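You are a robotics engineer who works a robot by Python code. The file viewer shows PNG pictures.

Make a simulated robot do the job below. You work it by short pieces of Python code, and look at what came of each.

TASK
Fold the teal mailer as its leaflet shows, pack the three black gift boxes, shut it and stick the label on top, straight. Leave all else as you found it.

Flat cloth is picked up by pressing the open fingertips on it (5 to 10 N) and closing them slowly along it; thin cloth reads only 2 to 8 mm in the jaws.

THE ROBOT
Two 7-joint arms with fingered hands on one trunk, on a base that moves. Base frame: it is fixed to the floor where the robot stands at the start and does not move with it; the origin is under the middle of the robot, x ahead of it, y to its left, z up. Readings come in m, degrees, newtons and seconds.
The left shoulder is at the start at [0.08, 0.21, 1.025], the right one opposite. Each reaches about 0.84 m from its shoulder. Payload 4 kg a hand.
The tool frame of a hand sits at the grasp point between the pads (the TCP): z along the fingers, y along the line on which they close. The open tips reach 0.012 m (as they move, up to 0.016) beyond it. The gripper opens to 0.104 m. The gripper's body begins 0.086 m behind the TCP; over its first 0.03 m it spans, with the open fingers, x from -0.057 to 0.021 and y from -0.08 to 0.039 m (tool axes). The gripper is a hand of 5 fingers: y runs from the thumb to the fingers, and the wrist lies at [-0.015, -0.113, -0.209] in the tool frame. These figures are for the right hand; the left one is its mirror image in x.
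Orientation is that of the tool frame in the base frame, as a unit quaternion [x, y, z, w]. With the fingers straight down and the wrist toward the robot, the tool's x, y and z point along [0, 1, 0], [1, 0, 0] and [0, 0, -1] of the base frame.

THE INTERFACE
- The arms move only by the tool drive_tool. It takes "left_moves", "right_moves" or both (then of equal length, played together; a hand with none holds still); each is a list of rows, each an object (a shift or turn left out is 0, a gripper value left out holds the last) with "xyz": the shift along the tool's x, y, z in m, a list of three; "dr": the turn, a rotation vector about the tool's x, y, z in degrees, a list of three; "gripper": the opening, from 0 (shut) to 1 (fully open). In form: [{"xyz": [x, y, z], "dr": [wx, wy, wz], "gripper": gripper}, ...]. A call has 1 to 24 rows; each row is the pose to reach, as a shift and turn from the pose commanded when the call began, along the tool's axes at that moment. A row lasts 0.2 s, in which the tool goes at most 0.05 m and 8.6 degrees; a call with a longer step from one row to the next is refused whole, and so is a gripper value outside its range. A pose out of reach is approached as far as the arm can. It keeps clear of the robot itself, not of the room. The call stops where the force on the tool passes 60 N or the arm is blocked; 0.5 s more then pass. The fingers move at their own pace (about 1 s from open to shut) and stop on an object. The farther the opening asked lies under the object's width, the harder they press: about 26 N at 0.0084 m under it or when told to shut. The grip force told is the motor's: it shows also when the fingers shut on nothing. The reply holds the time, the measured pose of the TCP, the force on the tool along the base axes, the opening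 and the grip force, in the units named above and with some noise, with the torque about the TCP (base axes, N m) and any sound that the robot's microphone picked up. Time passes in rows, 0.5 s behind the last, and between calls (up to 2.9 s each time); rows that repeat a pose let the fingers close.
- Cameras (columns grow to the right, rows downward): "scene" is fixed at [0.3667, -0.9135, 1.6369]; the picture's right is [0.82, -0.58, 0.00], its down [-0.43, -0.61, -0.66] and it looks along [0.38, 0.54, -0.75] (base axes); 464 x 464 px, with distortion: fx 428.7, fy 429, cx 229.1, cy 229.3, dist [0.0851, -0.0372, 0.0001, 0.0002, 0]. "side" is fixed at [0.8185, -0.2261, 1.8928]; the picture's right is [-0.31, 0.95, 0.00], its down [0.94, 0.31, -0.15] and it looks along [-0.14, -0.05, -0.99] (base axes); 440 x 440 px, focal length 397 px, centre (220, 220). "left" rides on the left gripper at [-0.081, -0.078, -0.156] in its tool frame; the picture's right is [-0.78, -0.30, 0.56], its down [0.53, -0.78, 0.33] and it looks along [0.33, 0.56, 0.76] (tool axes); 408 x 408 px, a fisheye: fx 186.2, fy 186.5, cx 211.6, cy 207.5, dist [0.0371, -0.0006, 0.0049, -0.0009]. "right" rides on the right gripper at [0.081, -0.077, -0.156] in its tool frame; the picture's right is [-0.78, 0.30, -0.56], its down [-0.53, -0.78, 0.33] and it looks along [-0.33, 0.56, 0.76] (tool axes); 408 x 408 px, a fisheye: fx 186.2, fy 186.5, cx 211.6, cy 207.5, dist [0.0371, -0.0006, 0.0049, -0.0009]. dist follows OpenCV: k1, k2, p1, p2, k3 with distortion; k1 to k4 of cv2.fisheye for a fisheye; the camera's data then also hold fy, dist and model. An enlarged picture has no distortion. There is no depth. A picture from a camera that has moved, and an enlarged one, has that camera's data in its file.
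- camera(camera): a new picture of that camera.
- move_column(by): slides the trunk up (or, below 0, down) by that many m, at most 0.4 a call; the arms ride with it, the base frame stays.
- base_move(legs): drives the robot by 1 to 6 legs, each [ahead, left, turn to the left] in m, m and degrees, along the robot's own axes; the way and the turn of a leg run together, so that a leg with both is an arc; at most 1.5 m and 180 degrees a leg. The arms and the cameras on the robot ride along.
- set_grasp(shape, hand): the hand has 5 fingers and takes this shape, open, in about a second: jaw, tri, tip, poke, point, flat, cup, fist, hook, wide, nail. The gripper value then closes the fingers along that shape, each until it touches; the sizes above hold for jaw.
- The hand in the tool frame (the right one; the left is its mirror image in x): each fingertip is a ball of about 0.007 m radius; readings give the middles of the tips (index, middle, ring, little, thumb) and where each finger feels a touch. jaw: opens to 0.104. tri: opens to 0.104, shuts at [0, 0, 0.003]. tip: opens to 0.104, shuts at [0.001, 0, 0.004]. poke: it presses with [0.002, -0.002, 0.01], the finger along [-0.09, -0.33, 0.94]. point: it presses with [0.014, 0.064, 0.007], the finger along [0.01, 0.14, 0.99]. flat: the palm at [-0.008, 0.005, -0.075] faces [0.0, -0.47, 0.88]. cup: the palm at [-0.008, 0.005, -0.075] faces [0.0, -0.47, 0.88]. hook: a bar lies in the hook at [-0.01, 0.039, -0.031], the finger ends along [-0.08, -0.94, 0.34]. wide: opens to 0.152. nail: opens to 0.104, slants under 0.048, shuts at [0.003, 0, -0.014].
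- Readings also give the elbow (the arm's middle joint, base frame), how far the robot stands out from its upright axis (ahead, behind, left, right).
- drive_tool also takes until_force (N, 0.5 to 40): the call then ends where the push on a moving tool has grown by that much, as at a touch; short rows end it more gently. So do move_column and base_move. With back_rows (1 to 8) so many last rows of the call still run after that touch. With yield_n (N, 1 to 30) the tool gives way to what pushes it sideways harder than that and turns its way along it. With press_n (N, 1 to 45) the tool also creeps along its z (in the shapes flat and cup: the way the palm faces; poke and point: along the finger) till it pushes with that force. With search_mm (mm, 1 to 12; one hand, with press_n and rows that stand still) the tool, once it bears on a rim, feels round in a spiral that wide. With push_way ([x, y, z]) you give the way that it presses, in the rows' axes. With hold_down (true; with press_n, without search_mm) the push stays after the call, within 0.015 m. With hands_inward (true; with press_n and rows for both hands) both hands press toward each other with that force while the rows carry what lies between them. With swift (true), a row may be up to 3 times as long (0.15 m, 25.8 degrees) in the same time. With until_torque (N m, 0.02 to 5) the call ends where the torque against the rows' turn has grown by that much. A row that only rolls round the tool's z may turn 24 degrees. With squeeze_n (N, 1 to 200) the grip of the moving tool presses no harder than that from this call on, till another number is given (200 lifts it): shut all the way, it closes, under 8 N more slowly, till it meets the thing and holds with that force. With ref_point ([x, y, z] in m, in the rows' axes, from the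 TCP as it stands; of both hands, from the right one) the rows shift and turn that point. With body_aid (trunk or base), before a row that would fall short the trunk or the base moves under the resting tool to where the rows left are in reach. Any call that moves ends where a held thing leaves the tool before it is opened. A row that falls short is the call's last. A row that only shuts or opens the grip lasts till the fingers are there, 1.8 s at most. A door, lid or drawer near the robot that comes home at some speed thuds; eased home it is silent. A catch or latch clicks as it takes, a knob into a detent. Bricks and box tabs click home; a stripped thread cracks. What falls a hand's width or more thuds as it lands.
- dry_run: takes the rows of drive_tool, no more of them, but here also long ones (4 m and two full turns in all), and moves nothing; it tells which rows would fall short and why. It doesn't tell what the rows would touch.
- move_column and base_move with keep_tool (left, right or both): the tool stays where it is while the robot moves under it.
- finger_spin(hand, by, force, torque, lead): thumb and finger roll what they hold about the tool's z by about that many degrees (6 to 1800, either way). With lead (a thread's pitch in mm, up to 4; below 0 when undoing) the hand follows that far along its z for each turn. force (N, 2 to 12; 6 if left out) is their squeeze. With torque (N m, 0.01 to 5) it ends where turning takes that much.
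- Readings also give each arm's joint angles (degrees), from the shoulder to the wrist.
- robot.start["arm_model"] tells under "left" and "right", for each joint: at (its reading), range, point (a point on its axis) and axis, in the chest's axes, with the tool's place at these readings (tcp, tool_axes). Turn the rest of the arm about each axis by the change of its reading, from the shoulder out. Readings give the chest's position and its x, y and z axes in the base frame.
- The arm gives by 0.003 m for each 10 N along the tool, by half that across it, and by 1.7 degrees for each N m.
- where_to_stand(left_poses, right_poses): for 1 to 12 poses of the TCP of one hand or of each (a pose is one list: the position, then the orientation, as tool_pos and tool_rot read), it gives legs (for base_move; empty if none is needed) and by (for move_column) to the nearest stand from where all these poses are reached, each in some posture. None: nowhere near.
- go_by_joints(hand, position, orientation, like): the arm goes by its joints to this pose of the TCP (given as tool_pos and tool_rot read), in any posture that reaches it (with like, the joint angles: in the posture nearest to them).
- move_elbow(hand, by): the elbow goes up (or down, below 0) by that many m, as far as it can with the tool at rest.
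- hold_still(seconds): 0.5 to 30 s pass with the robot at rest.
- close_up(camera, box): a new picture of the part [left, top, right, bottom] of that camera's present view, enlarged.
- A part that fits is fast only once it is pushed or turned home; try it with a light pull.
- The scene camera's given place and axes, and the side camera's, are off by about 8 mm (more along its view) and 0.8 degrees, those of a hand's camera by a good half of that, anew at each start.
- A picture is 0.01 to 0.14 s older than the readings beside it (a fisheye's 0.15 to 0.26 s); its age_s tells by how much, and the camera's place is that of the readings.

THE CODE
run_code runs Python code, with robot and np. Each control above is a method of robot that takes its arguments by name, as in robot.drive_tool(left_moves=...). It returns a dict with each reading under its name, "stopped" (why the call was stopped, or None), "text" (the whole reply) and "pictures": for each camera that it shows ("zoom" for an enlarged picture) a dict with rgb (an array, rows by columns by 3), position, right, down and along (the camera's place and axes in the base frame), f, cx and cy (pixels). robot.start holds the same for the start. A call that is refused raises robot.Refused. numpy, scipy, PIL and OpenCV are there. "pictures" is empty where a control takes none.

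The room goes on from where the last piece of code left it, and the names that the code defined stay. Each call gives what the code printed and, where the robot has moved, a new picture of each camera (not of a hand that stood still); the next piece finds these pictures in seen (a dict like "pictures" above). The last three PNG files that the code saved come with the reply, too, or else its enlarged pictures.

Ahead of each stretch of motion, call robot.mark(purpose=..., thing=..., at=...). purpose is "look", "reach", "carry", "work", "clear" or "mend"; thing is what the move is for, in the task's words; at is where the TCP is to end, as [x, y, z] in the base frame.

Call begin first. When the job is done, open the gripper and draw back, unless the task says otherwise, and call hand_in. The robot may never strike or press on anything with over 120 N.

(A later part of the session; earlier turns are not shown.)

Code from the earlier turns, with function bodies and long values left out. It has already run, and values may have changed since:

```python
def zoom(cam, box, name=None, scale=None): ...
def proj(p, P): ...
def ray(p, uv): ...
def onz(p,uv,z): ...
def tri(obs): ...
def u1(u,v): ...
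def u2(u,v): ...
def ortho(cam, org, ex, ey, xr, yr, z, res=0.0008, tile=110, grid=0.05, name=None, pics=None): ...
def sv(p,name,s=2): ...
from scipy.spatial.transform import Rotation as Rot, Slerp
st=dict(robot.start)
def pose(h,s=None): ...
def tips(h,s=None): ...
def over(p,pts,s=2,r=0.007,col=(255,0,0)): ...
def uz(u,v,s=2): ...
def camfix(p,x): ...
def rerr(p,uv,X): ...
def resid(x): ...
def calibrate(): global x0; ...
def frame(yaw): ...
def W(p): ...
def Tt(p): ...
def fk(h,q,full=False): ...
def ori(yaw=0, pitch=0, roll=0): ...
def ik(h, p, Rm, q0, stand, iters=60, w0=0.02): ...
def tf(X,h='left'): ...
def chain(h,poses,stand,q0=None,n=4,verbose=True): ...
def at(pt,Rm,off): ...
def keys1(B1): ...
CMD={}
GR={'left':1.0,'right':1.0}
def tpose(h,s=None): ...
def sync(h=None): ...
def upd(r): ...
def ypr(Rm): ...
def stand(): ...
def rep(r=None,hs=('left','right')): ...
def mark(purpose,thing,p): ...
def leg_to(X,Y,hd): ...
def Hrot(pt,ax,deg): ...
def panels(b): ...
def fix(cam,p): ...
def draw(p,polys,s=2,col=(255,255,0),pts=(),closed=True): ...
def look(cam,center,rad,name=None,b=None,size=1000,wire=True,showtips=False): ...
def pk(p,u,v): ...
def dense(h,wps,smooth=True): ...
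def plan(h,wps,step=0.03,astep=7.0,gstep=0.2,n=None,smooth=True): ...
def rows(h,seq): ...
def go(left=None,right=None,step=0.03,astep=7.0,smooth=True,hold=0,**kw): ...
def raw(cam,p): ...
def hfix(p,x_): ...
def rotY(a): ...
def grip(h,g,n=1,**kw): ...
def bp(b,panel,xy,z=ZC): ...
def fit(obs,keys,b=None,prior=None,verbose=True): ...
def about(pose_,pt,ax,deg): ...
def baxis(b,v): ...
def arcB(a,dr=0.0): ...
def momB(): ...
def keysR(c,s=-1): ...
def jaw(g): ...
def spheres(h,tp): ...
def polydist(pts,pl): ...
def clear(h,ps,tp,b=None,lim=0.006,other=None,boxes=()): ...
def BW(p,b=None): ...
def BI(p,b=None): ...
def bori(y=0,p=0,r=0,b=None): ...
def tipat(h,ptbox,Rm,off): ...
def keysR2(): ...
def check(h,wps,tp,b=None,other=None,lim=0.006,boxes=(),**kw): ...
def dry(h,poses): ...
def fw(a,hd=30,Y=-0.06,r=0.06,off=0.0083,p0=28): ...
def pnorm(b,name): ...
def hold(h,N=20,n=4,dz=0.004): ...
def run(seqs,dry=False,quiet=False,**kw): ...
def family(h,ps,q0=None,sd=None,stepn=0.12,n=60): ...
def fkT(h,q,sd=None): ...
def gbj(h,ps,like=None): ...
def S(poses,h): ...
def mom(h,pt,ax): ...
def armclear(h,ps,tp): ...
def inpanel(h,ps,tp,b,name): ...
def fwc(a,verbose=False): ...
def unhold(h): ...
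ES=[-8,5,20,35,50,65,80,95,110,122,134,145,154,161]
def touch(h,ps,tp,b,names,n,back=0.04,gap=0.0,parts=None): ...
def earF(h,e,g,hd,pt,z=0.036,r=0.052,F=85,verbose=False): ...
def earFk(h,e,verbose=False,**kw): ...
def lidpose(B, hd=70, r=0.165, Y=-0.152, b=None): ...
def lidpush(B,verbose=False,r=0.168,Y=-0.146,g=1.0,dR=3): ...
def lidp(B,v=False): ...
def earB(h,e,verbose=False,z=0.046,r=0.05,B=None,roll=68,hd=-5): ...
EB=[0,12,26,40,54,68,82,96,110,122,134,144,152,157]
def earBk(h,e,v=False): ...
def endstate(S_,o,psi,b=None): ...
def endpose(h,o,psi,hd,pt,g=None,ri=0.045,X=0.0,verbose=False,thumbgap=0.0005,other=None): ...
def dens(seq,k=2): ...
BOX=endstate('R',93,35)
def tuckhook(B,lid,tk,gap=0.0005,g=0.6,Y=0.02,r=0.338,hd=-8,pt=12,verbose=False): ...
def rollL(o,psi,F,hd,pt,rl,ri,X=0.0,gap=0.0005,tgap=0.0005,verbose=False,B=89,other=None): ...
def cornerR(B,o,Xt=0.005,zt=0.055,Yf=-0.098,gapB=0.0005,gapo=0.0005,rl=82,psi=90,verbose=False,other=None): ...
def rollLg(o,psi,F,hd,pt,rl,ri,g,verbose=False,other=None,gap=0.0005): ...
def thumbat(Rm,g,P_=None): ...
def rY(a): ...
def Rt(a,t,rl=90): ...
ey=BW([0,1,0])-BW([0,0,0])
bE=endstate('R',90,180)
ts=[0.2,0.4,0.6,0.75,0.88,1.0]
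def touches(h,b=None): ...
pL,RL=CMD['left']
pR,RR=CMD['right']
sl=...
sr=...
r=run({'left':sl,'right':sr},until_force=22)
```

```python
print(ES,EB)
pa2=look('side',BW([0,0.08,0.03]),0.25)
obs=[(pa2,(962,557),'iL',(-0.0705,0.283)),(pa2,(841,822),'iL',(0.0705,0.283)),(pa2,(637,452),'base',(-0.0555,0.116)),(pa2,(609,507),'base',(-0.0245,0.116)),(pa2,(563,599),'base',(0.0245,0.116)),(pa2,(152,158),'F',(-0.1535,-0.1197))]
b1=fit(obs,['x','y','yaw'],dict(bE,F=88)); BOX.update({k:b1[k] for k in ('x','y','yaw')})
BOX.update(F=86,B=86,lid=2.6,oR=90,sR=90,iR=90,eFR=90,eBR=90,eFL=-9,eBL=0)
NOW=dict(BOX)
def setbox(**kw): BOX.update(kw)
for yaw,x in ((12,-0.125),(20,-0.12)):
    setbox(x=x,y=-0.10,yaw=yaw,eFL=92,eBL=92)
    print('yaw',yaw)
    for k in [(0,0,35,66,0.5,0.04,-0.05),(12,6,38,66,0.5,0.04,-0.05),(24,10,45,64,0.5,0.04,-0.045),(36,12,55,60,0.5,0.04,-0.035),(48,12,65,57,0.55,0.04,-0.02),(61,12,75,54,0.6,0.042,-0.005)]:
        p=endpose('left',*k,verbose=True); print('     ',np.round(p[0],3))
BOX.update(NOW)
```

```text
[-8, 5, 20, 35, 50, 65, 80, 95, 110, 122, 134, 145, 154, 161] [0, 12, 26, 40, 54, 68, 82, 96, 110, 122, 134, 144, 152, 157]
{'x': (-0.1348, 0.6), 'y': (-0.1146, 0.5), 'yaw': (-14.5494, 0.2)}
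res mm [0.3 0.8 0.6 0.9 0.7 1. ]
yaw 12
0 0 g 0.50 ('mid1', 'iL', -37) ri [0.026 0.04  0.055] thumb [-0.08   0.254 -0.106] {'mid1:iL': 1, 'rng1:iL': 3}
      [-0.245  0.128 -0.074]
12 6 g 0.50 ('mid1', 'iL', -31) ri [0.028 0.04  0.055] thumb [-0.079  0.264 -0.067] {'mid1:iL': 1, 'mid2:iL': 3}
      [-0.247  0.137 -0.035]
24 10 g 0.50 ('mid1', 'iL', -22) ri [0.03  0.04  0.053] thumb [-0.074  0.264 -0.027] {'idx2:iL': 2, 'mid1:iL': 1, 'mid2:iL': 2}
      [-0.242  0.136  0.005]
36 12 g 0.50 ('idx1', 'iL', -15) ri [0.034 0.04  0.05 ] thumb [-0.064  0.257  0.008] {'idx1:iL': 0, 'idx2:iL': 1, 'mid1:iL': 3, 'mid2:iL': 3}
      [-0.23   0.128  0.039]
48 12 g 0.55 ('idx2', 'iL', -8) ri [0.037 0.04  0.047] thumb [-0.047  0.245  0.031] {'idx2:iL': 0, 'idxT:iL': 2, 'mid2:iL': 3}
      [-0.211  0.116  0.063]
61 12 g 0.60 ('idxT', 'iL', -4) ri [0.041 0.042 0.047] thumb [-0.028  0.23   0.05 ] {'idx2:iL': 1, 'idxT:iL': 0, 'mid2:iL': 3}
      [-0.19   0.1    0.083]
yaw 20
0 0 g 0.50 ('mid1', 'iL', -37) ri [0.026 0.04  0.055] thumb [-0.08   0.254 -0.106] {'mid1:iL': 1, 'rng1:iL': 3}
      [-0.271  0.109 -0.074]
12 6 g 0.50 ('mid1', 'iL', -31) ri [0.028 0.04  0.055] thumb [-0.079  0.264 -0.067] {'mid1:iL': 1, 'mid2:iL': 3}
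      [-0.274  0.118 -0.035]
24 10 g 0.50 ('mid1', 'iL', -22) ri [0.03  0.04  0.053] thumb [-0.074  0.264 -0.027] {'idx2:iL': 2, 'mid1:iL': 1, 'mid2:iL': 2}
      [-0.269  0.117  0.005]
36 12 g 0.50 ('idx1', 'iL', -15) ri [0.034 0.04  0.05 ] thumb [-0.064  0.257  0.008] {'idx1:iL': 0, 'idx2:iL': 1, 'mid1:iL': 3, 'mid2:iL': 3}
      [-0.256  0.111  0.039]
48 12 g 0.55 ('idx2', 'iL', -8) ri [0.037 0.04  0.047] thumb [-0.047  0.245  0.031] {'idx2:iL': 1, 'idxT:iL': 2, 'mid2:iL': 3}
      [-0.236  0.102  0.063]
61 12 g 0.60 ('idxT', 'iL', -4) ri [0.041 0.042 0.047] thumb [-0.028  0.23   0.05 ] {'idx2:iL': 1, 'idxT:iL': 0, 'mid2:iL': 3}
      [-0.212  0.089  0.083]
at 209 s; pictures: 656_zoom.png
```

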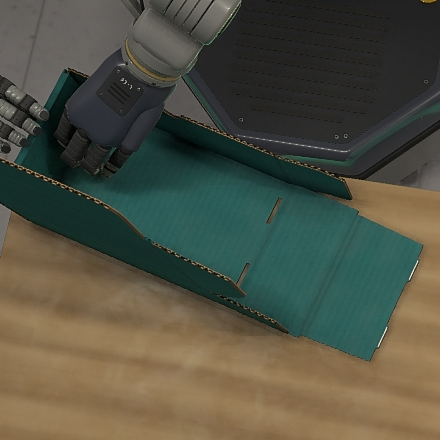

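```python
def contact(h,p,b,name):
    nm,c_,r_=spheres(h,jaw(p[2])); c_=p[0]+c_@p[1].T; M,pl=panels(b)[name]; d=polydist(c_,pl)-r_; i=d.argmin(); q=np.linalg.inv(M)@np.r_[c_[i],1]
    return nm[i],np.round(q[:2],3).tolist()
TGT=dict(x=-0.125,y=-0.10,yaw=15)
setbox(eFL=92,eBL=92,**TGT)
ENDL=[(0,0,50,72,0.5,0.034,-0.030),(11,6,52,70,0.5,0.036,-0.030),(23,10,55,66,0.5,0.038,-0.028),(35,12,61,61,0.52,0.039,-0.022),(48,12,69,57,0.55,0.04,-0.012),(61,12,77,54,0.58,0.042,-0.003),(74,12,84,53,0.58,0.044,0.004),(86,12,88,52,0.58,0.045,0.008),(92,20,90,50,0.58,0.045,0.008),(92,35,90,47,0.54,0.045,0.008),(91,50,90,43,0.54,0.045,0.008),(90,65,90,38,0.54,0.044,0.008)]
sq=[]
for k in ENDL:
    p=endpose('left',*k); b=endstate('L',k[0],k[1]); sq.append(p)
    print(k[:2],contact('left',p,b,'iL'),np.round(p[0],3),{a:v for a,v in clear('left',p[:2],jaw(p[2]),b,lim=0.02).items() if 'iL' not in a and 'sL' not in a})
for sd in [(-0.647,-0.043,-0.5,1.16),(-0.62,-0.045,-0.5,1.16),(-0.66,0.0,-0.5,1.16)]:
    print(sd); o=chain('left',[p[:2] for p in sq[::2]]+[endpose('left',90,178,90,0,0.1,0.045,0.008)[:2]],sd,q0=[-20,0,10,80,-80,-60,60])
BOX.update(NOW)
```

```text
(0, 0) ('mid1', [-0.052, 0.265]) [-0.234  0.124 -0.073] {'mid2:table': 9, 'rng2:table': 9, 'rngT:table': 9, 'lit2:table': 9, 'litT:table': 9}
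(11, 6) ('mid1', [-0.051, 0.276]) [-0.237  0.134 -0.036] {'mid2:table': 9, 'midT:table': 9, 'rng2:table': 9, 'rngT:table': 9, 'lit2:table': 9, 'litT:table': 9}
(23, 10) ('mid1', [-0.046, 0.284]) [-0.236  0.134  0.003] {}
(35, 12) ('idx2', [-0.046, 0.265]) [-0.228  0.126  0.036] {}
(48, 12) ('idx2', [-0.031, 0.258]) [-0.214  0.114  0.063] {}
(61, 12) ('idx2', [-0.021, 0.255]) [-0.198  0.097  0.084] {}
(74, 12) ('idxT', [-0.013, 0.251]) [-0.182  0.074  0.098] {}
(86, 12) ('idxT', [-0.009, 0.252]) [-0.169  0.05   0.104] {}
(92, 20) ('midT', [0.008, 0.252]) [-0.163  0.031  0.104] {}
(92, 35) ('midT', [0.008, 0.252]) [-0.16   0.019  0.103] {'thbT:oL': 9}
(91, 50) ('midT', [0.008, 0.252]) [-0.158  0.013  0.099] {'thbT:eFL': 9, 'thb2:oL': 9, 'thbT:oL': 9}
(90, 65) ('midT', [0.008, 0.251]) [-0.157  0.009  0.092] {'thbT:eFL': 9, 'thbT:eBL': 9, 'thb2:oL': 9, 'thbT:oL': 9}
(-0.647, -0.043, -0.5, 1.16)
left [-0.234  0.124 -0.073] q [-107.  -44.   26.   58. -123.  -85.  172.] err 0.0337 elbow [-0.51  0.38  0.15] margin 0
left [-0.236  0.134  0.003] q [-106.  -63.   24.   82. -120.  -74.  172.] err 0.0091 elbow [-0.49  0.43  0.24] margin 0
left [-0.214  0.114  0.063] q [-107.  -66.   35.   95. -126.  -56.  172.] err 0.1019 elbow [-0.49  0.44  0.25] margin 0
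left [-0.182  0.074  0.098] q [-107.  -66.   46.   94. -131.  -48.  172.] err 0.1619 elbow [-0.5   0.44  0.25] margin 0
left [-0.163  0.031  0.104] q [-107.  -66.   50.   93. -132.  -42.  172.] err 0.2445 elbow [-0.5   0.44  0.25] margin 0
left [-0.158  0.013  0.099] q [-107.  -66.   52.   96. -129.  -33.  172.] err 0.2560 elbow [-0.5   0.44  0.25] margin 0
left [-0.159  0.014  0.039] q [-107.  -62.   91.   97. -101.   61.  151.] err 0.3281 elbow [-0.51  0.43  0.21] margin 0
(-0.62, -0.045, -0.5, 1.16)
left [-0.234  0.124 -0.073] q [-105.  -44.   21.   60. -124.  -87.  172.] err 0.0087 elbow [-0.49  0.38  0.15] margin 0
left [-0.236  0.134  0.003] q [-101.  -63.   21.   85. -124.  -74.  172.] err 0.0033 elbow [-0.49  0.44  0.24] margin 0
left [-0.214  0.114  0.063] q [-107.  -66.   31.   99. -126.  -59.  172.] err 0.1228 elbow [-0.47  0.44  0.25] margin 0
left [-0.182  0.074  0.098] q [-107.  -66.   44.   98. -132.  -49.  172.] err 0.1575 elbow [-0.47  0.44  0.25] margin 0
left [-0.163  0.031  0.104] q [-107.  -66.   49.   97. -132.  -42.  172.] err 0.2039 elbow [-0.47  0.44  0.25] margin 0
left [-0.158  0.013  0.099] q [-107.  -66.   51.  100. -129.  -33.  172.] err 0.2171 elbow [-0.47  0.44  0.25] margin 0
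left [-0.159  0.014  0.039] q [-107.  -59.   91.  101. -104.   63.  152.] err 0.2881 elbow [-0.48  0.42  0.2 ] margin 0
(-0.66, 0.0, -0.5, 1.16)
left [-0.234  0.124 -0.073] q [-107.  -38.   33.   59. -129.  -78.  172.] err 0.0207 elbow [-0.53  0.4   0.13] margin 0
left [-0.236  0.134  0.003] q [-103.  -56.   31.   84. -126.  -64.  172.] err 0.0017 elbow [-0.53  0.47  0.2 ] margin 0
left [-0.214  0.114  0.063] q [-107.  -66.   40.   95. -126.  -49.  172.] err 0.0606 elbow [-0.51  0.48  0.25] margin 0
left [-0.182  0.074  0.098] q [-107.  -66.   49.   94. -130.  -43.  172.] err 0.2086 elbow [-0.51  0.48  0.25] margin 0
left [-0.163  0.031  0.104] q [-107.  -66.   52.   93. -130.  -37.  172.] err 0.3019 elbow [-0.51  0.48  0.25] margin 0
left [-0.158  0.013  0.099] q [-107.  -66.   54.   96. -126.  -28.  172.] err 0.3162 elbow [-0.51  0.48  0.25] margin 0
left [-0.159  0.014  0.039] q [-107.  -61.   91.   98. -106.   60.  159.] err 0.4068 elbow [-0.52  0.47  0.21] margin 0
at 209 s; pictures: none, as the robot has not moved
```

```python
TGT=dict(x=-0.125,y=-0.10,yaw=17)
setbox(eFL=92,eBL=92,**TGT)
ENDL[0]=(0,0,50,72,0.5,0.026,-0.030); ENDL[1]=(11,6,52,70,0.5,0.024,-0.030); ENDL[2]=(23,10,55,66,0.5,0.025,-0.028); ENDL[3]=(35,12,61,61,0.52,0.033,-0.022)
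sq=[]
for k in ENDL:
    p=endpose('left',*k); b=endstate('L',k[0],k[1]); sq.append(p)
    if k[0]<40: print(k[:2],contact('left',p,b,'iL'),np.round(p[0],3),{a:v for a,v in clear('left',p[:2],jaw(p[2]),b,lim=0.015).items() if 'iL' not in a and 'sL' not in a})
pinchL=endpose('left',90,178,90,0,0.1,0.045,0.008)
setbox(eFL=-9,eBL=0)
eF=[earFk('left',e,F=88) for e in (-8,50,110,161)]
def earBL(e,v=False): return earB('left',e,v,z=0.046,roll=float(np.interp(e,[0,90,140],[66,70,76])),hd=float(np.interp(e,[0,50,150],[12,0,-2])),B=88)
eB=[earBL(e) for e in (0,54,110,157)]
HOLD=(BW([-0.003,-0.03,0.012]),bori(32,0,0))
print('hold',clear('right',HOLD,jaw(0.55),BOX,lim=0.012))
for sd in [(-0.647,-0.043,-0.5,1.16),(-0.625,-0.045,-0.5,1.16)]:
    print(sd); o=chain('left',[p[:2] for p in eF+eB],sd,q0=[-40,20,30,100,0,-80,0])
    o=chain('left',[p[:2] for p in sq[::2]]+[pinchL[:2]],sd,q0=[7,18,12,88,81,-94,-74]); o=chain('right',[HOLD],sd,q0=[-40,34,48,87,5,-89,-53])
BOX.update(NOW)
```

```text
(0, 0) ('mid1', [-0.052, 0.257]) [-0.24   0.112 -0.073] {}
(11, 6) ('mid1', [-0.051, 0.264]) [-0.242  0.119 -0.04 ] {}
(23, 10) ('mid1', [-0.046, 0.271]) [-0.241  0.12  -0.004] {}
(35, 12) ('idx2', [-0.046, 0.259]) [-0.235  0.119  0.032] {}
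hold {'idx2:base': 5, 'idxT:base': 0, 'mid2:base': 4, 'midT:base': -1, 'rng2:base': 8, 'rngT:base': 3, 'thb2:base': 7, 'thbT:base': 1, 'idx2:table': 6, 'idxT:table': 1, 'mid2:table': 6, 'midT:table': 1, 'rng2:table': 9, 'rngT:table': 5, 'thb2:table': 9, 'thbT:table': 2}
(-0.647, -0.043, -0.5, 1.16)
left [-0.317  0.035  0.022] q [-56. -26.  -4. 127. -54. -72.  65.] err 0.0000 elbow [-0.65  0.29  0.1 ] margin 20
left [-0.26   0.046  0.03 ] q [-46. -13.   7. 125. -32. -72.  41.] err 0.0000 elbow [-0.63  0.23  0.07] margin 22
left [-0.227  0.003  0.042] q [-44.  12.  11. 114. -23. -94.  28.] err 0.0000 elbow [-0.54  0.13  0.06] margin 21
left [-0.216 -0.042  0.041] q [-50.  19.  11. 105. -30. -95.  36.] err 0.0000 elbow [-0.52  0.1   0.07] margin 20
left [-0.048  0.094  0.047] q [ -8.  29.  39.  70.  52. -75.  -7.] err 0.0000 elbow [-0.44  0.14  0.09] margin 40
left [-0.09   0.076  0.049] q [-22.  10.  40.  89.  58. -56.   7.] err 0.0000 elbow [-0.54  0.14  0.06] margin 58
left [-0.096  0.028  0.049] q [-30.   5.  36.  90.  62. -43.  11.] err 0.0000 elbow [-0.56  0.15  0.06] margin 57
left [-0.082 -0.003  0.048] q [-32.   7.  34.  86.  65. -36.   9.] err 0.0000 elbow [-0.56  0.15  0.06] margin 61
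left [-0.24   0.112 -0.073] q [  20.  -11.    8.   60.  125.  -83. -138.] err 0.0000 elbow [-0.64  0.14  0.07] margin 32
left [-0.241  0.12  -0.004] q [  23.  -16.    9.   83.  112.  -78. -117.] err 0.0000 elbow [-0.66  0.13  0.07] margin 37
left [-0.221  0.11   0.063] q [ 18.  -5.  14.  96.  95. -84. -90.] err 0.0000 elbow [-0.61  0.15  0.06] margin 31
left [-0.188  0.072  0.098] q [ 17.  11.   8.  90.  89. -91. -79.] err 0.0000 elbow [-0.53  0.18  0.06] margin 24
left [-0.168  0.03   0.104] q [ 16.  17.  -2.  86.  87. -88. -77.] err 0.0000 elbow [-0.5   0.19  0.06] margin 27
left [-0.162  0.011  0.099] q [ 18.  19.  -9.  88.  81. -84. -71.] err 0.0000 elbow [-0.49  0.19  0.07] margin 31
left [-0.162  0.012  0.039] q [ 17.  34. -33.  88.  48. -91. -46.] err 0.0000 elbow [-0.42  0.22  0.1 ] margin 24
right [-0.119 -0.13   0.012] q [-36.  35.  46.  86.   7. -91. -57.] err 0.0000 elbow [-0.45 -0.15  0.1 ] margin 24
(-0.625, -0.045, -0.5, 1.16)
left [-0.317  0.035  0.022] q [-56. -29.  -9. 128. -58. -74.  69.] err 0.0000 elbow [-0.63  0.3   0.11] margin 19
left [-0.26   0.046  0.03 ] q [-45. -18.   2. 128. -35. -73.  44.] err 0.0000 elbow [-0.62  0.24  0.08] margin 19
left [-0.227  0.003  0.042] q [-42.   9.   6. 117. -24. -96.  31.] err 0.0000 elbow [-0.53  0.15  0.06] margin 19
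left [-0.216 -0.042  0.041] q [-49.  16.   6. 109. -29. -98.  39.] err 0.0000 elbow [-0.51  0.12  0.06] margin 17
left [-0.048  0.094  0.047] q [ -7.  24.  36.  75.  55. -75.  -5.] err 0.0000 elbow [-0.44  0.14  0.08] margin 40
left [-0.09   0.076  0.049] q [-19.   5.  36.  93.  61. -55.   8.] err 0.0000 elbow [-0.54  0.15  0.06] margin 54
left [-0.096  0.028  0.049] q [-26.  -0.  30.  94.  63. -41.  12.] err 0.0000 elbow [-0.56  0.16  0.06] margin 53
left [-0.082 -0.003  0.048] q [-28.   2.  28.  90.  67. -34.  11.] err 0.0000 elbow [-0.56  0.16  0.06] margin 57
left [-0.24   0.112 -0.073] q [  22.  -14.    9.   62.  124.  -85. -138.] err 0.0000 elbow [-0.63  0.13  0.07] margin 30
left [-0.241  0.12  -0.004] q [  25.  -19.   10.   85.  112.  -81. -117.] err 0.0000 elbow [-0.65  0.11  0.08] margin 34
left [-0.221  0.11   0.063] q [ 17.  -9.  17.  98.  97. -86. -91.] err 0.0000 elbow [-0.61  0.14  0.06] margin 29
left [-0.188  0.072  0.098] q [ 14.   7.  12.  94.  89. -93. -79.] err 0.0000 elbow [-0.53  0.17  0.06] margin 22
left [-0.168  0.03   0.104] q [ 14.  13.   3.  91.  86. -90. -76.] err 0.0000 elbow [-0.5   0.18  0.06] margin 25
left [-0.162  0.011  0.099] q [ 16.  15.  -5.  93.  80. -87. -71.] err 0.0000 elbow [-0.49  0.18  0.06] margin 28
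left [-0.162  0.012  0.039] q [ 15.  29. -28.  94.  45. -95. -46.] err 0.0000 elbow [-0.42  0.21  0.09] margin 20
right [-0.119 -0.13   0.012] q [-39.  31.  47.  91.   9. -92. -56.] err 0.0000 elbow [-0.45 -0.15  0.09] margin 23
at 209 s; pictures: none, as the robot has not moved
```

```python
pr_,Rr_=tpose('right'); pl_,Rl_=tpose('left')
ey=BW([0,1,0])-BW([0,0,0]); ex=BW([1,0,0])-BW([0,0,0])
oldR,oldL=CMD['right'],CMD['left']
wr=[(pr_-ey*0.004+[0,0,0.008],Rr_,GR['right']),(pr_-ey*0.02+[0,0,0.03],Rr_,0.5),(np.array([-0.21,-0.33,0.13]),ori(55,40,0),0.55),(np.array([-0.22,-0.36,0.15]),ori(42,15,0),0.55)]
wl=[(pl_+ey*0.006+[0,0,0.002],Rl_,GR['left']+0.04),(pl_+ey*0.025+[0,0,0.04],bori(-8,7,-12),0.7),(BW([-0.045,-0.05,0.095]),bori(-2,6,-3),0.6),(np.array([-0.172,-0.16,0.115]),bori(0,5,0),0.5)]
check('left',wl,None,lim=0.004); check('right',wr,None,lim=0.004)
if go(left=wl,right=wr,dry=True):
    mark('clear','right end of the mailer',wr[-1][0])
    r=go(left=wl,right=wr); sync()
    pa=look('side',BW([0,-0.02,0.03]),0.22,'a.png',showtips=True); pl=look('left',BW([0,-0.1,0.03]),0.12,'b.png',wire=False)
```

```text
3 {'thbT:F': 3}
  0 {'idxT:oR': 2, 'midT:oR': 3, 'idxT:sR': 2, 'midT:sR': 3}
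12 rows; dry: ['every row is in reach']
t 212.4 stopped: None ["left joints allow a turn about the tool's z of: [210.0, -180.0]", "right joints allow a turn about the tool's z of: [130.0, -190.0]"]
   left [-0.1743 -0.1613  0.1142] [-14.9   5.    0.1] F [-0.6  0.1 -0.3] open 0.0523 ff 0.0 q [-58, 32, 34, 108, -22, -91, -2]
   right [-0.2199 -0.3581  0.1498] [41.7 15.4 -0.2] F [ 0.6 -0.3  0.1] open 0.0563 ff 0.1 q [25, 22, 0, 120, 49, -106, -36]
at 212 s; pictures: scene, right, left, side, a.png, b.png
```

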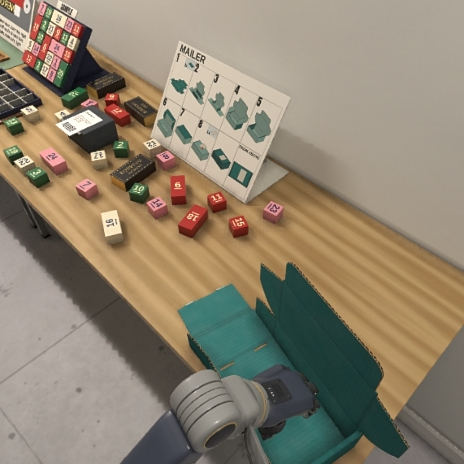

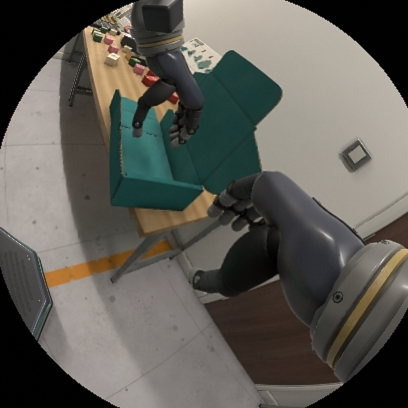

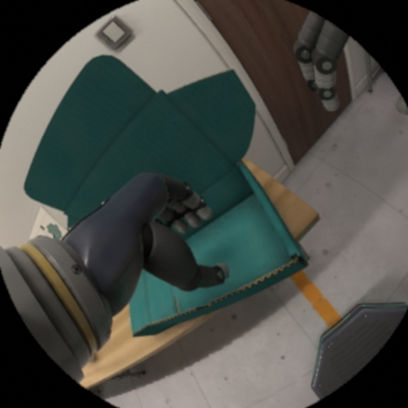

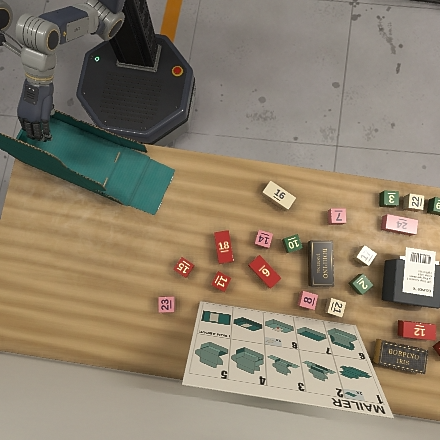

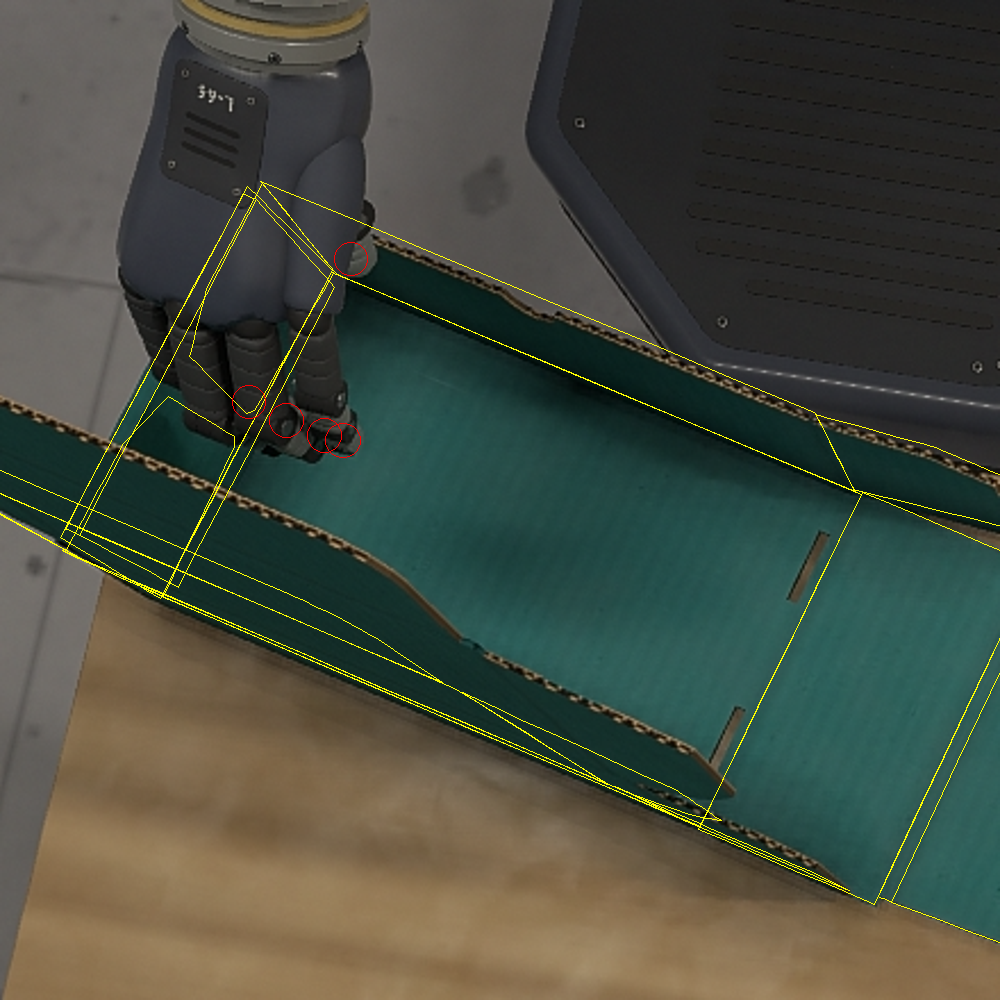

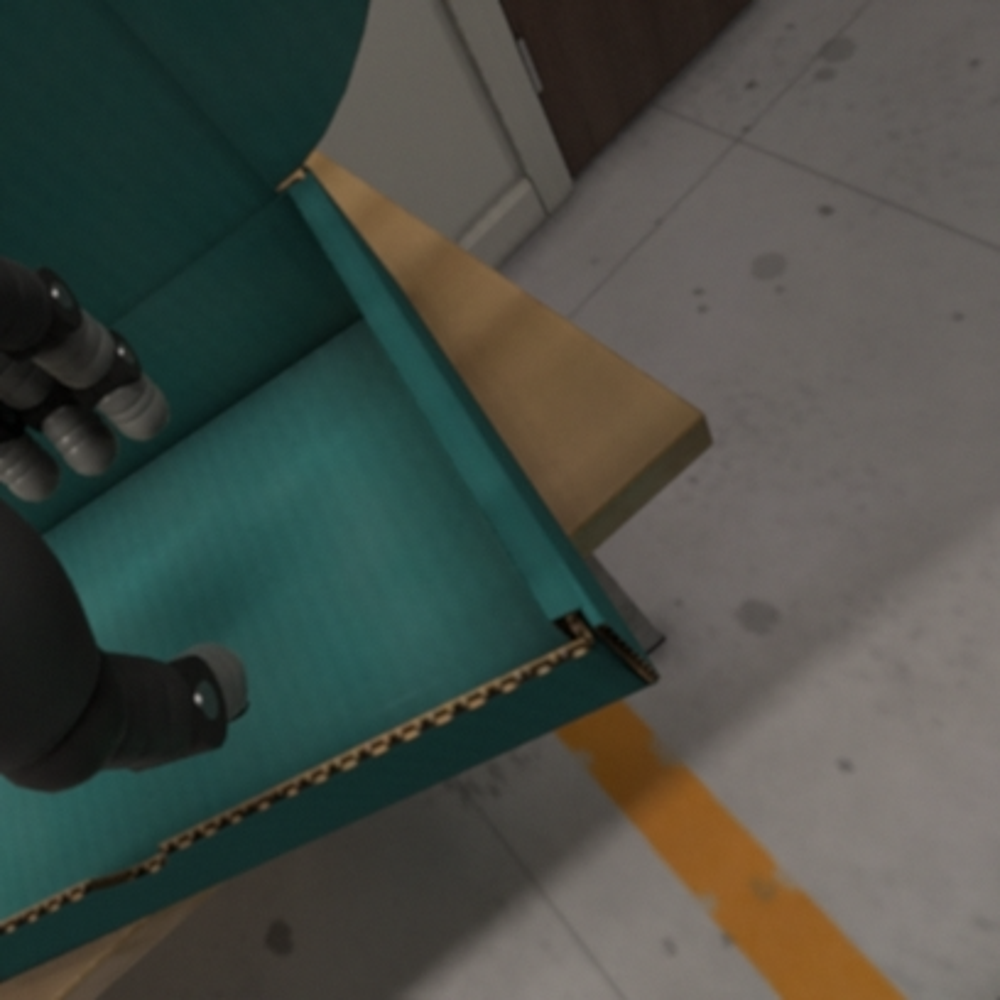

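```python
BOX.update(F=89,B=89.5)
PIN=(BW([-0.0775,0.05,0.052]),bori(0,4,0))
mark('reach','front wall of the mailer',PIN[0])
r=upd(robot.base_move(legs=[leg_to(-0.678,-0.045,-0.5)])); rep(r); sync(); print(stand())
if not r['stopped']:
    wl=[(PIN[0]+[0,0,0.045],PIN[1],0.5),(PIN[0],PIN[1],0.45)]
    check('left',wl,None,lim=0.006)
    if go(left=wl,dry=True):
        r=go(left=wl); print(np.round([BI(t) for t in Tt(tips('left'))],4))
        pa=look('side',BW([0,-0.02,0.03]),0.22,'a.png',showtips=True)
```

```text
t 214.2 stopped: None []
   left [-0.2009 -0.054   0.1141] [-14.9   5.    0.1] F [ 0.1 -0.1  0.4] open 0.0521 ff 0.1 q [-58, 32, 34, 108, -22, -91, -2]
   right [-0.2477 -0.2489  0.1487] [41.8 14.9  0.1] F [-0.  -0.6  0.2] open 0.0563 ff 0.1 q [24, 22, 0, 120, 49, -107, -36]
(np.float64(-0.6760238767361493), np.float64(-0.0508448480604073), np.float64(-0.4048081856208654), 1.1596)
3 rows; dry: ['every row is in reach']
t 215.3 stopped: None ["left joints allow a turn about the tool's z of: [210.0, -180.0]"]
   left [-0.2    -0.0484  0.0523] [-14.3   4.2  -0.3] F [0.2 0.3 0.6] open 0.0463 ff 0.1 q [-59, 23, 36, 104, -18, -81, 2]
[[-0.0499  0.042   0.0504]
 [-0.0489  0.0593  0.0502]
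 [-0.0481  0.0744  0.0531]
 [-0.048   0.0894  0.0669]
 [-0.1111  0.0474  0.0474]]
at 215 s; pictures: scene, right, left, side, a.png
```

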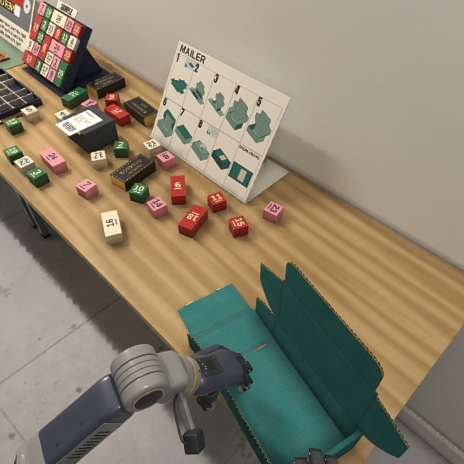

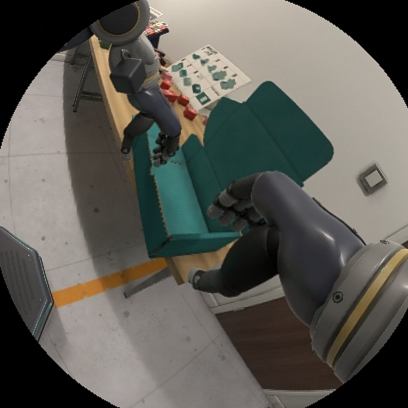

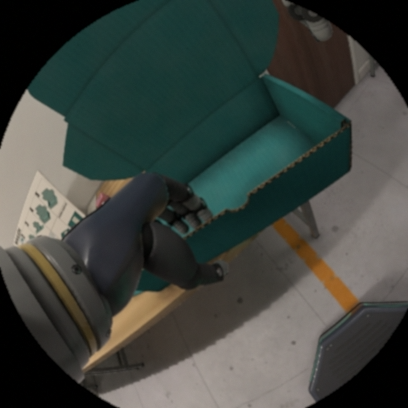

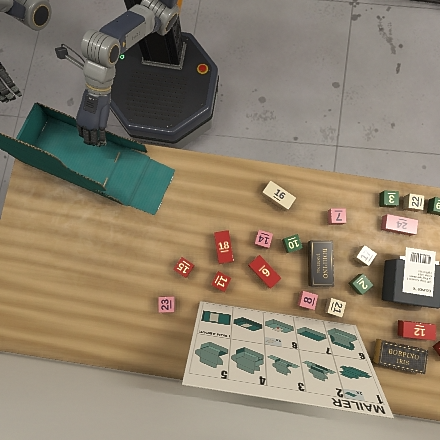

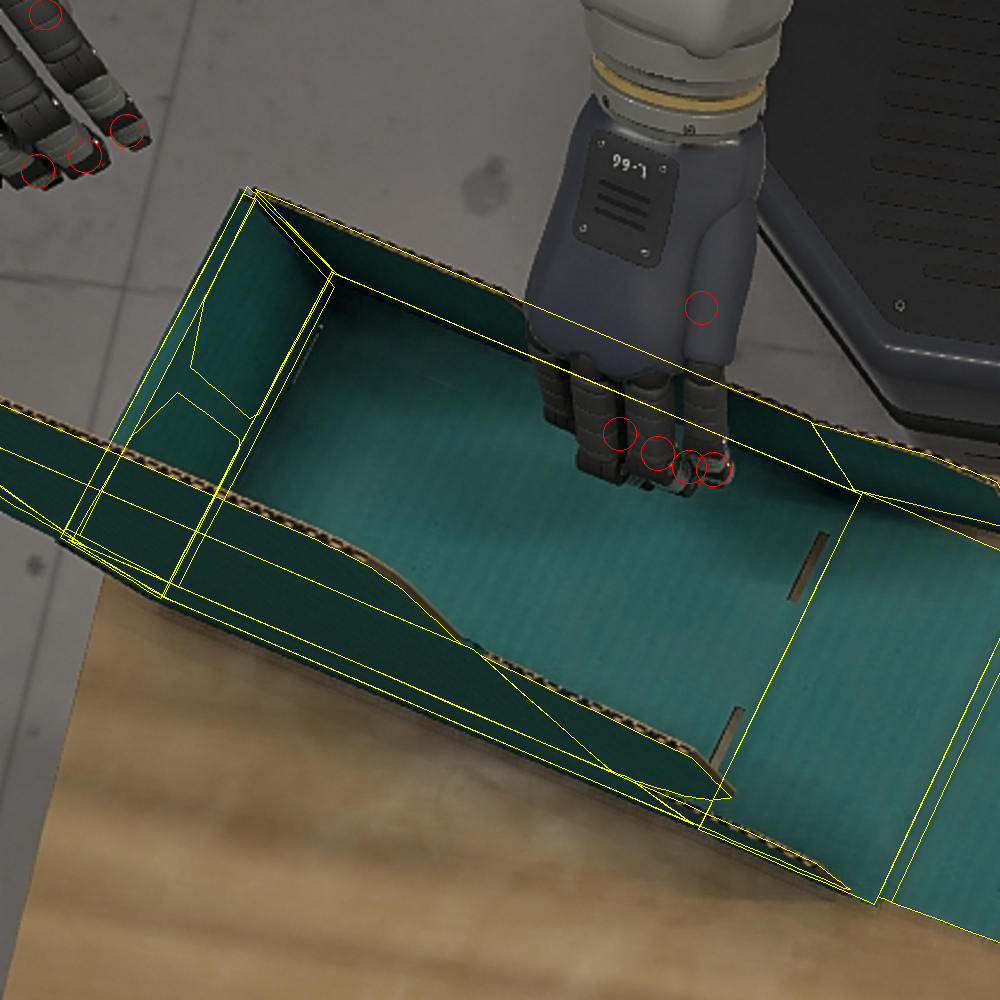

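```python
sync('left')
mark('work','mailer',BW([-0.0775,0.05,0.052],dict(BOX,**TGT)))
r=run({'left':[(PIN[0],PIN[1],0.2),(PIN[0],PIN[1],0.0),(PIN[0],PIN[1],0.0)]},squeeze_n=15)
print(touches('left'))
def boxpath(b0,b1_,ptb,Rrel,n,g):
    out=[]
    for t in np.arange(1,n+1)/n:
        s=0.5-0.5*np.cos(np.pi*t); b=dict(b0); b.update({k:b0[k]+(b1_[k]-b0[k])*s for k in ('x','y','yaw')}); out.append((BW(ptb,b),Rot.from_euler('z',b['yaw'],degrees=True).as_matrix()@Rrel,g))
    return out
sq=boxpath(BOX,TGT,[-0.0775,0.05,0.052],ori(0,4,0),9,0.0)
if st['left_finger_force']>5 and run({'left':list(sq)},dry=True):
    r=run({'left':list(sq)}); BOX.update(TGT)
    pa=look('side',BW([0,0.05,0.03]),0.26,'a.png',showtips=True); pb=look('scene',BW([0,0.05,0.03]),0.26,'b.png')
```

```text
t 217.6 stopped: None ['left_touch: [[-0.0068, -0.0007, 0.0044], [0.0098, -0.0033, 0.0031], [0.0282, -0.0044, -0.0002], -, [0.0006, -0.0054, 0.0027]]', "left joints allow a turn about the tool's z of: [210.0, -180.0]"]
   left [-0.1973 -0.0463  0.0504] [-14.9   3.9   0. ] F [-1.1  0.7  0.3] open 0.0001 ff 15.0 q [-58, 24, 36, 104, -17, -81, 1]
[[-0.0781, 0.0436, 0.046], [-0.0807, 0.0602, 0.0471], [-0.0819, 0.0786, 0.0503], None, [-0.0829, 0.051, 0.0473]]
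9 rows; dry: ['every row is in reach']
t 219.8 stopped: None ['left_touch: [[-0.0051, -0.0004, 0.0038], [0.0099, -0.0017, 0.0035], [0.0263, -0.0039, 0.0003], [0.0422, -0.0041, -0.0123], [0.0002, -0.0052, 0.0029]]', "left joints allow a turn about the tool's z of: [240.0, -140.0]"]
   left [-0.2114 -0.0746  0.0504] [16.6  3.8  0.3] F [0.4 0.  1.5] open 0.0001 ff 14.9 q [-69, 31, 34, 94, -48, -89, 40]
at 220 s; pictures: scene, left, side, a.png, b.png
```

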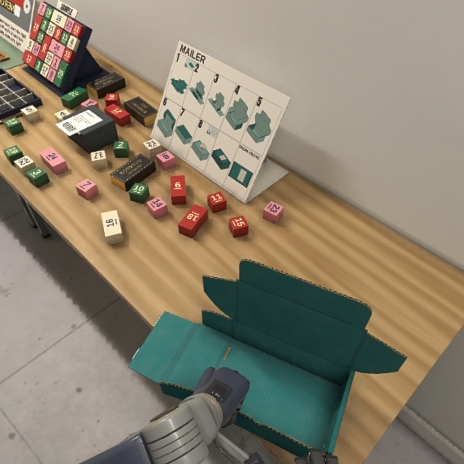

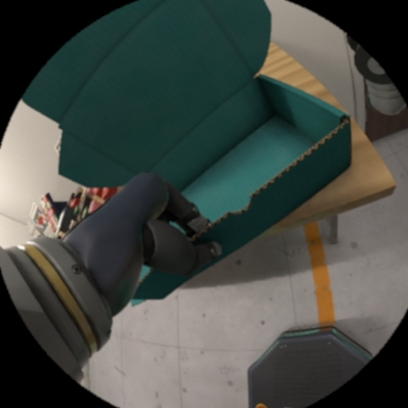

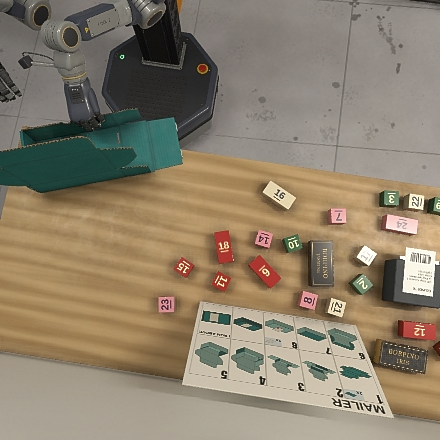

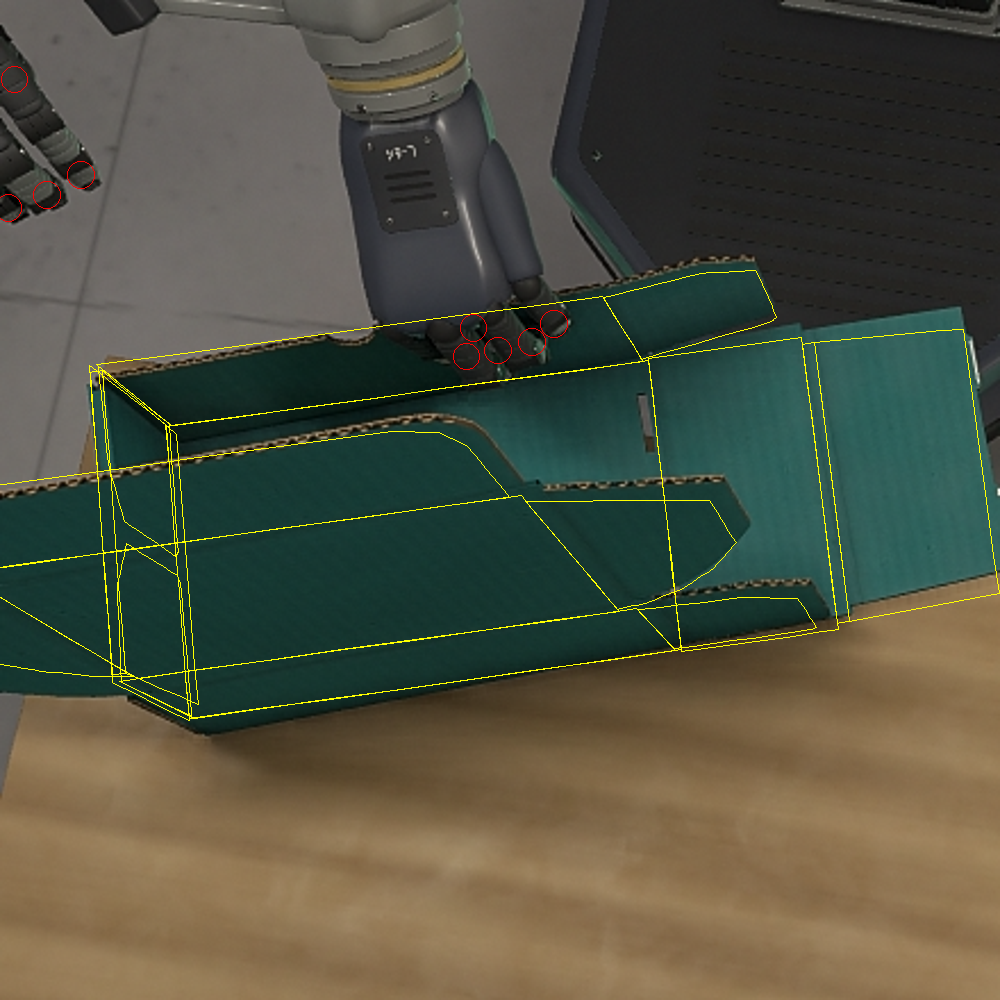

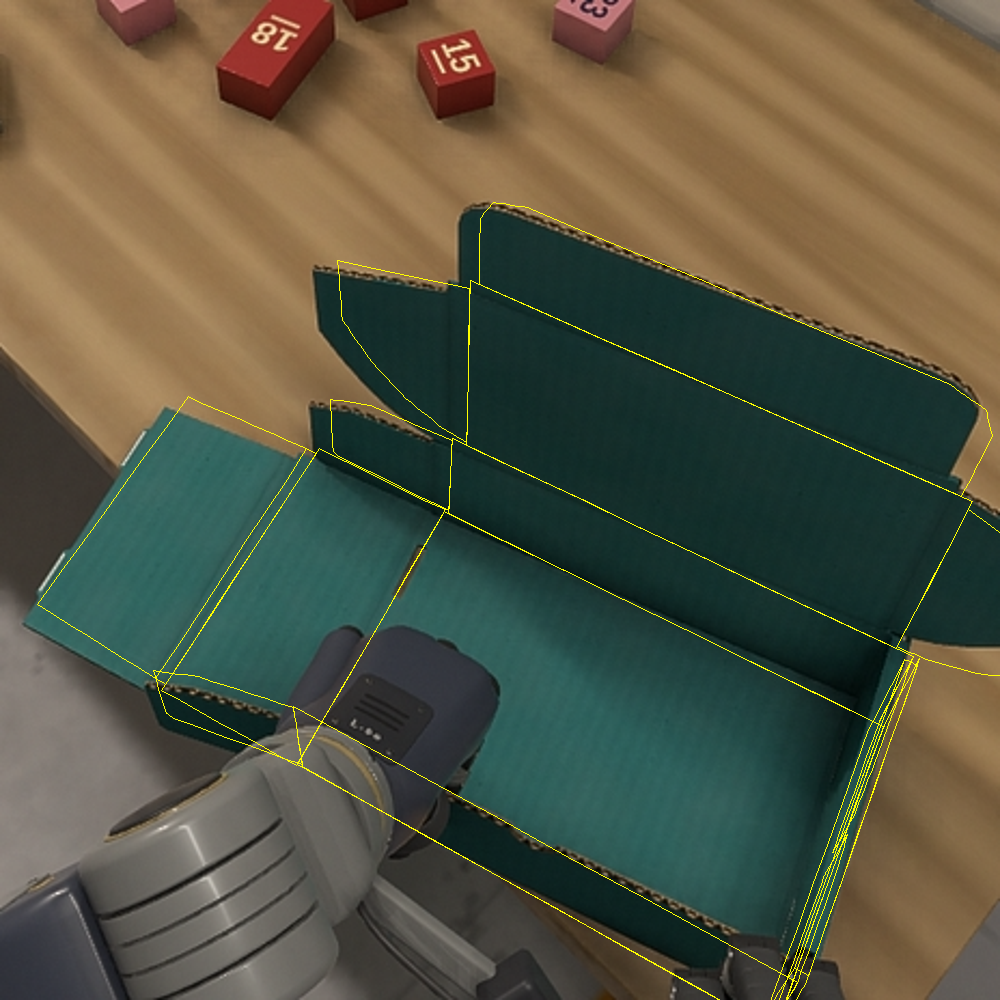

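```python
obs=[(pa,(961,307),'iL',(-0.0705,0.283)),(pa,(642,394),'base',(-0.0555,0.116)),(pa,(649,451),'base',(-0.0245,0.116)),(pa,(91,385),'oR',(-0.0775,-0.201)),(pa,(205,735),'base',(0.0765,-0.1225)),(pa,(754,259),'eFL',(-0.136,0.1915)),(pa,(812,580),'eBL',(0.136,0.1915)),(pa,(675,595),'eBL',(0.1525,0.1197)),
(pb,(24,623),'iL',(-0.0705,0.283)),(pb,(165,407),'iL',(0.0705,0.283)),(pb,(420,547),'base',(0.0555,0.116)),(pb,(396,597),'base',(0.0245,0.116)),(pb,(310,403),'eBL',(0.136,0.1915)),(pb,(146,685),'eFL',(-0.136,0.1915)),(pb,(314,268),'dL',(0.272,0.18)),(pa,(722,478),'dL',(0.272,0.18)),(pa,(537,483),'lid',(0.3035,0.1115)),(pb,(957,481),'lid',(0.3035,-0.1115))]
b1=fit(obs,['x','y','yaw','B','lid','eFL','eBL','dL'],dict(BOX,yaw=20)); BOX.update(b1)
ES2=[-9,5,20,35,50,65,80,95,110,122,134,145,154,161]
eF=[earFk('left',e,F=89.5) for e in ES2]
HOLD=(BW([-0.003,-0.03,0.0135]),bori(30,0,0))
p0,R0_=tpose('left'); ey=BW([0,1,0])-BW([0,0,0]); ex=BW([1,0,0])-BW([0,0,0])
wl=[(p0+[0,0,0.006],R0_,0.25),(p0+[0,0,0.05]+ey*0.005,bori(-2,6,0),0.4),(BW([-0.125,0.12,0.10]),bori(-10,16,0),0.65),(eF[0][0]-ex*0.012+[0,0,0.02],eF[0][1],eF[0][2])]
wr=[(BW([-0.05,-0.10,0.15]),bori(28,6,0),0.55),(HOLD[0]+[0,0,0.09],HOLD[1],0.55),(HOLD[0]+[0,0,0.006],HOLD[1],0.55)]
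check('left',wl,None,lim=0.006); check('right',wr,None,lim=0.008)
N=16; sl=plan('left',wl,n=N); sr=plan('right',wr,n=N)
for a,b in zip(sl,sr):
    c_={k:v for k,v in clear('left',a[:2],jaw(a[2]),other=('right',b[:2],jaw(b[2])),lim=0).items()}
    if c_: print(c_)
for e,p in zip(ES2,eF):
    c_={k:v for k,v in clear('left',p[:2],jaw(p[2]),dict(BOX,eFL=e),other=('right',HOLD,jaw(0.55)),lim=0.004).items() if 'eFL' not in k}
    if c_: print(e,c_)
print(go(left=wl,right=wr,dry=True)); print(run({'left':plan('left',wl)+eF},dry=True))
```

```text
{'x': (-0.1235, 0.4), 'y': (-0.0952, 0.3), 'yaw': (19.9886, 0.1), 'B': (93.7263, 1.1), 'lid': (-3.1094, 1.7), 'eFL': (-8.8231, 0.7), 'eBL': (-3.3052, 1.1), 'dL': (-0.5044, 1.0)}
res mm [ 0.3  0.6  1.5  0.6  1.2  0.7  0.3 10.5  0.5  0.4  1.3  0.6  0.4  0.7  0.3  1.5  1.1  0.6]
  6 {'rng1:lid': 7}
  7 {'rng1:lid': 7}
  8 {'rng1:lid': 7}
  9 {'idxT:base': 7, 'midT:base': 7}
{'OTHER cam/cam': 28}
{'OTHER cam/cam': 32}
122 {'OTHER cam/cam': 29}
134 {'OTHER cam/cam': 20}
145 {'OTHER cam/cam': 15}
154 {'OTHER cam/cam': 13}
161 {'thbT:F': 4, 'OTHER cam/cam': 13}
10 rows; dry: ['every row is in reach']
True
23 rows; dry: ['every row is in reach']
True
at 220 s; pictures: scene, side
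```

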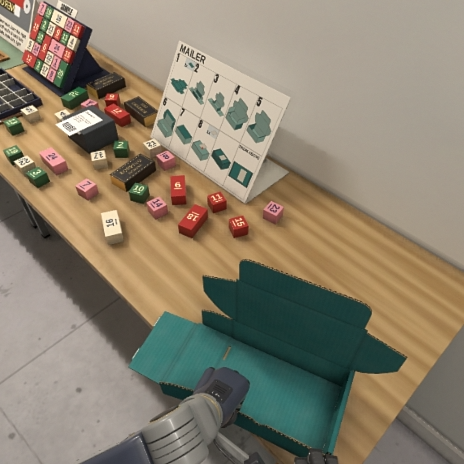

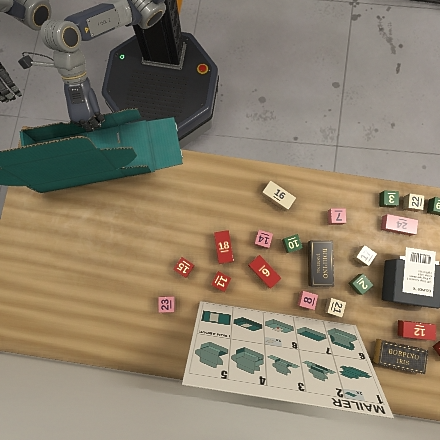

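```python
b1=fit([o for i,o in enumerate(obs) if i!=7],['x','y','yaw','B','lid','eFL'],dict(BOX,B=90,lid=2,eBL=0,dL=0)); BOX.update(b1)
eF=[earFk('left',e,F=89.5) for e in ES2]
HOLD=(BW([-0.007,-0.04,0.0135]),bori(38,0,0))
print({k:v for k,v in clear('right',HOLD,jaw(0.55),lim=0.014,other=('left',eF[-1][:2],jaw(0.2))).items() if 'base' not in k and 'table' not in k})
wl[3]=(eF[0][0]-ex*0.012+[0,0,0.02],eF[0][1],eF[0][2])
wr=[(BW([-0.06,-0.11,0.15]),bori(30,6,0),0.55),(HOLD[0]+[0,0,0.09],HOLD[1],0.55),(HOLD[0]+[0,0,0.007],HOLD[1],0.55)]
check('right',wr,None,lim=0.008)
if go(left=wl,right=wr,dry=True):
    mark('reach','left front ear of the mailer',eF[0][0])
    r=run({'left':[(p0,R0_,0.25)]},squeeze_n=200,quiet=True)
    r=go(left=wl,right=wr); sync()
    print(np.round(BI(tpose('right')[0]),4),np.round(BI(HOLD[0]),4),np.round(tpose('left')[0]-wl[-1][0],4))
    pa=look('side',BW([0,0.05,0.03]),0.26,'a.png',showtips=True); pb=look('scene',BW([0,0.05,0.03]),0.26,'b.png',showtips=True)
```

```text
{'x': (-0.1235, 0.4), 'y': (-0.0953, 0.3), 'yaw': (19.9759, 0.1), 'B': (89.8107, 0.8), 'lid': (2.954, 1.3), 'eFL': (-8.8097, 0.7)}
res mm [0.4 0.7 1.4 0.6 1.  0.8 0.3 0.5 0.6 1.4 0.7 0.6 0.6 0.4 1.4 1.2 0.5]
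{'OTHER cam/cam': 18}
  9 {'midT:base': 8}
10 rows; dry: ['every row is in reach']
!! off right [-0.0002 -0.0041  0.0005] 0.2
t 224.2 stopped: None ["left joints allow a turn about the tool's z of: [100.0, -50.0]", "right joints allow a turn about the tool's z of: [180.0, -80.0]"]
   left [-0.3335  0.028   0.0449] [ 5.2 21.9  0.1] F [-0.4  0.3 -0.7] open 0.0723 ff 0.2 q [-86, -22, 20, 129, -48, -87, 67]
   right [-0.1166 -0.1394  0.021 ] [57.9 -0.1 -0.1] F [0.6 0.6 0.9] open 0.0563 ff 0.0 q [7, 37, -16, 74, 37, -85, -46]
[-0.0086 -0.0438  0.021 ] [-0.007  -0.04    0.0135] [-0.0007  0.0027  0.002 ]
at 224 s; pictures: scene, right, left, side, a.png, b.png
```

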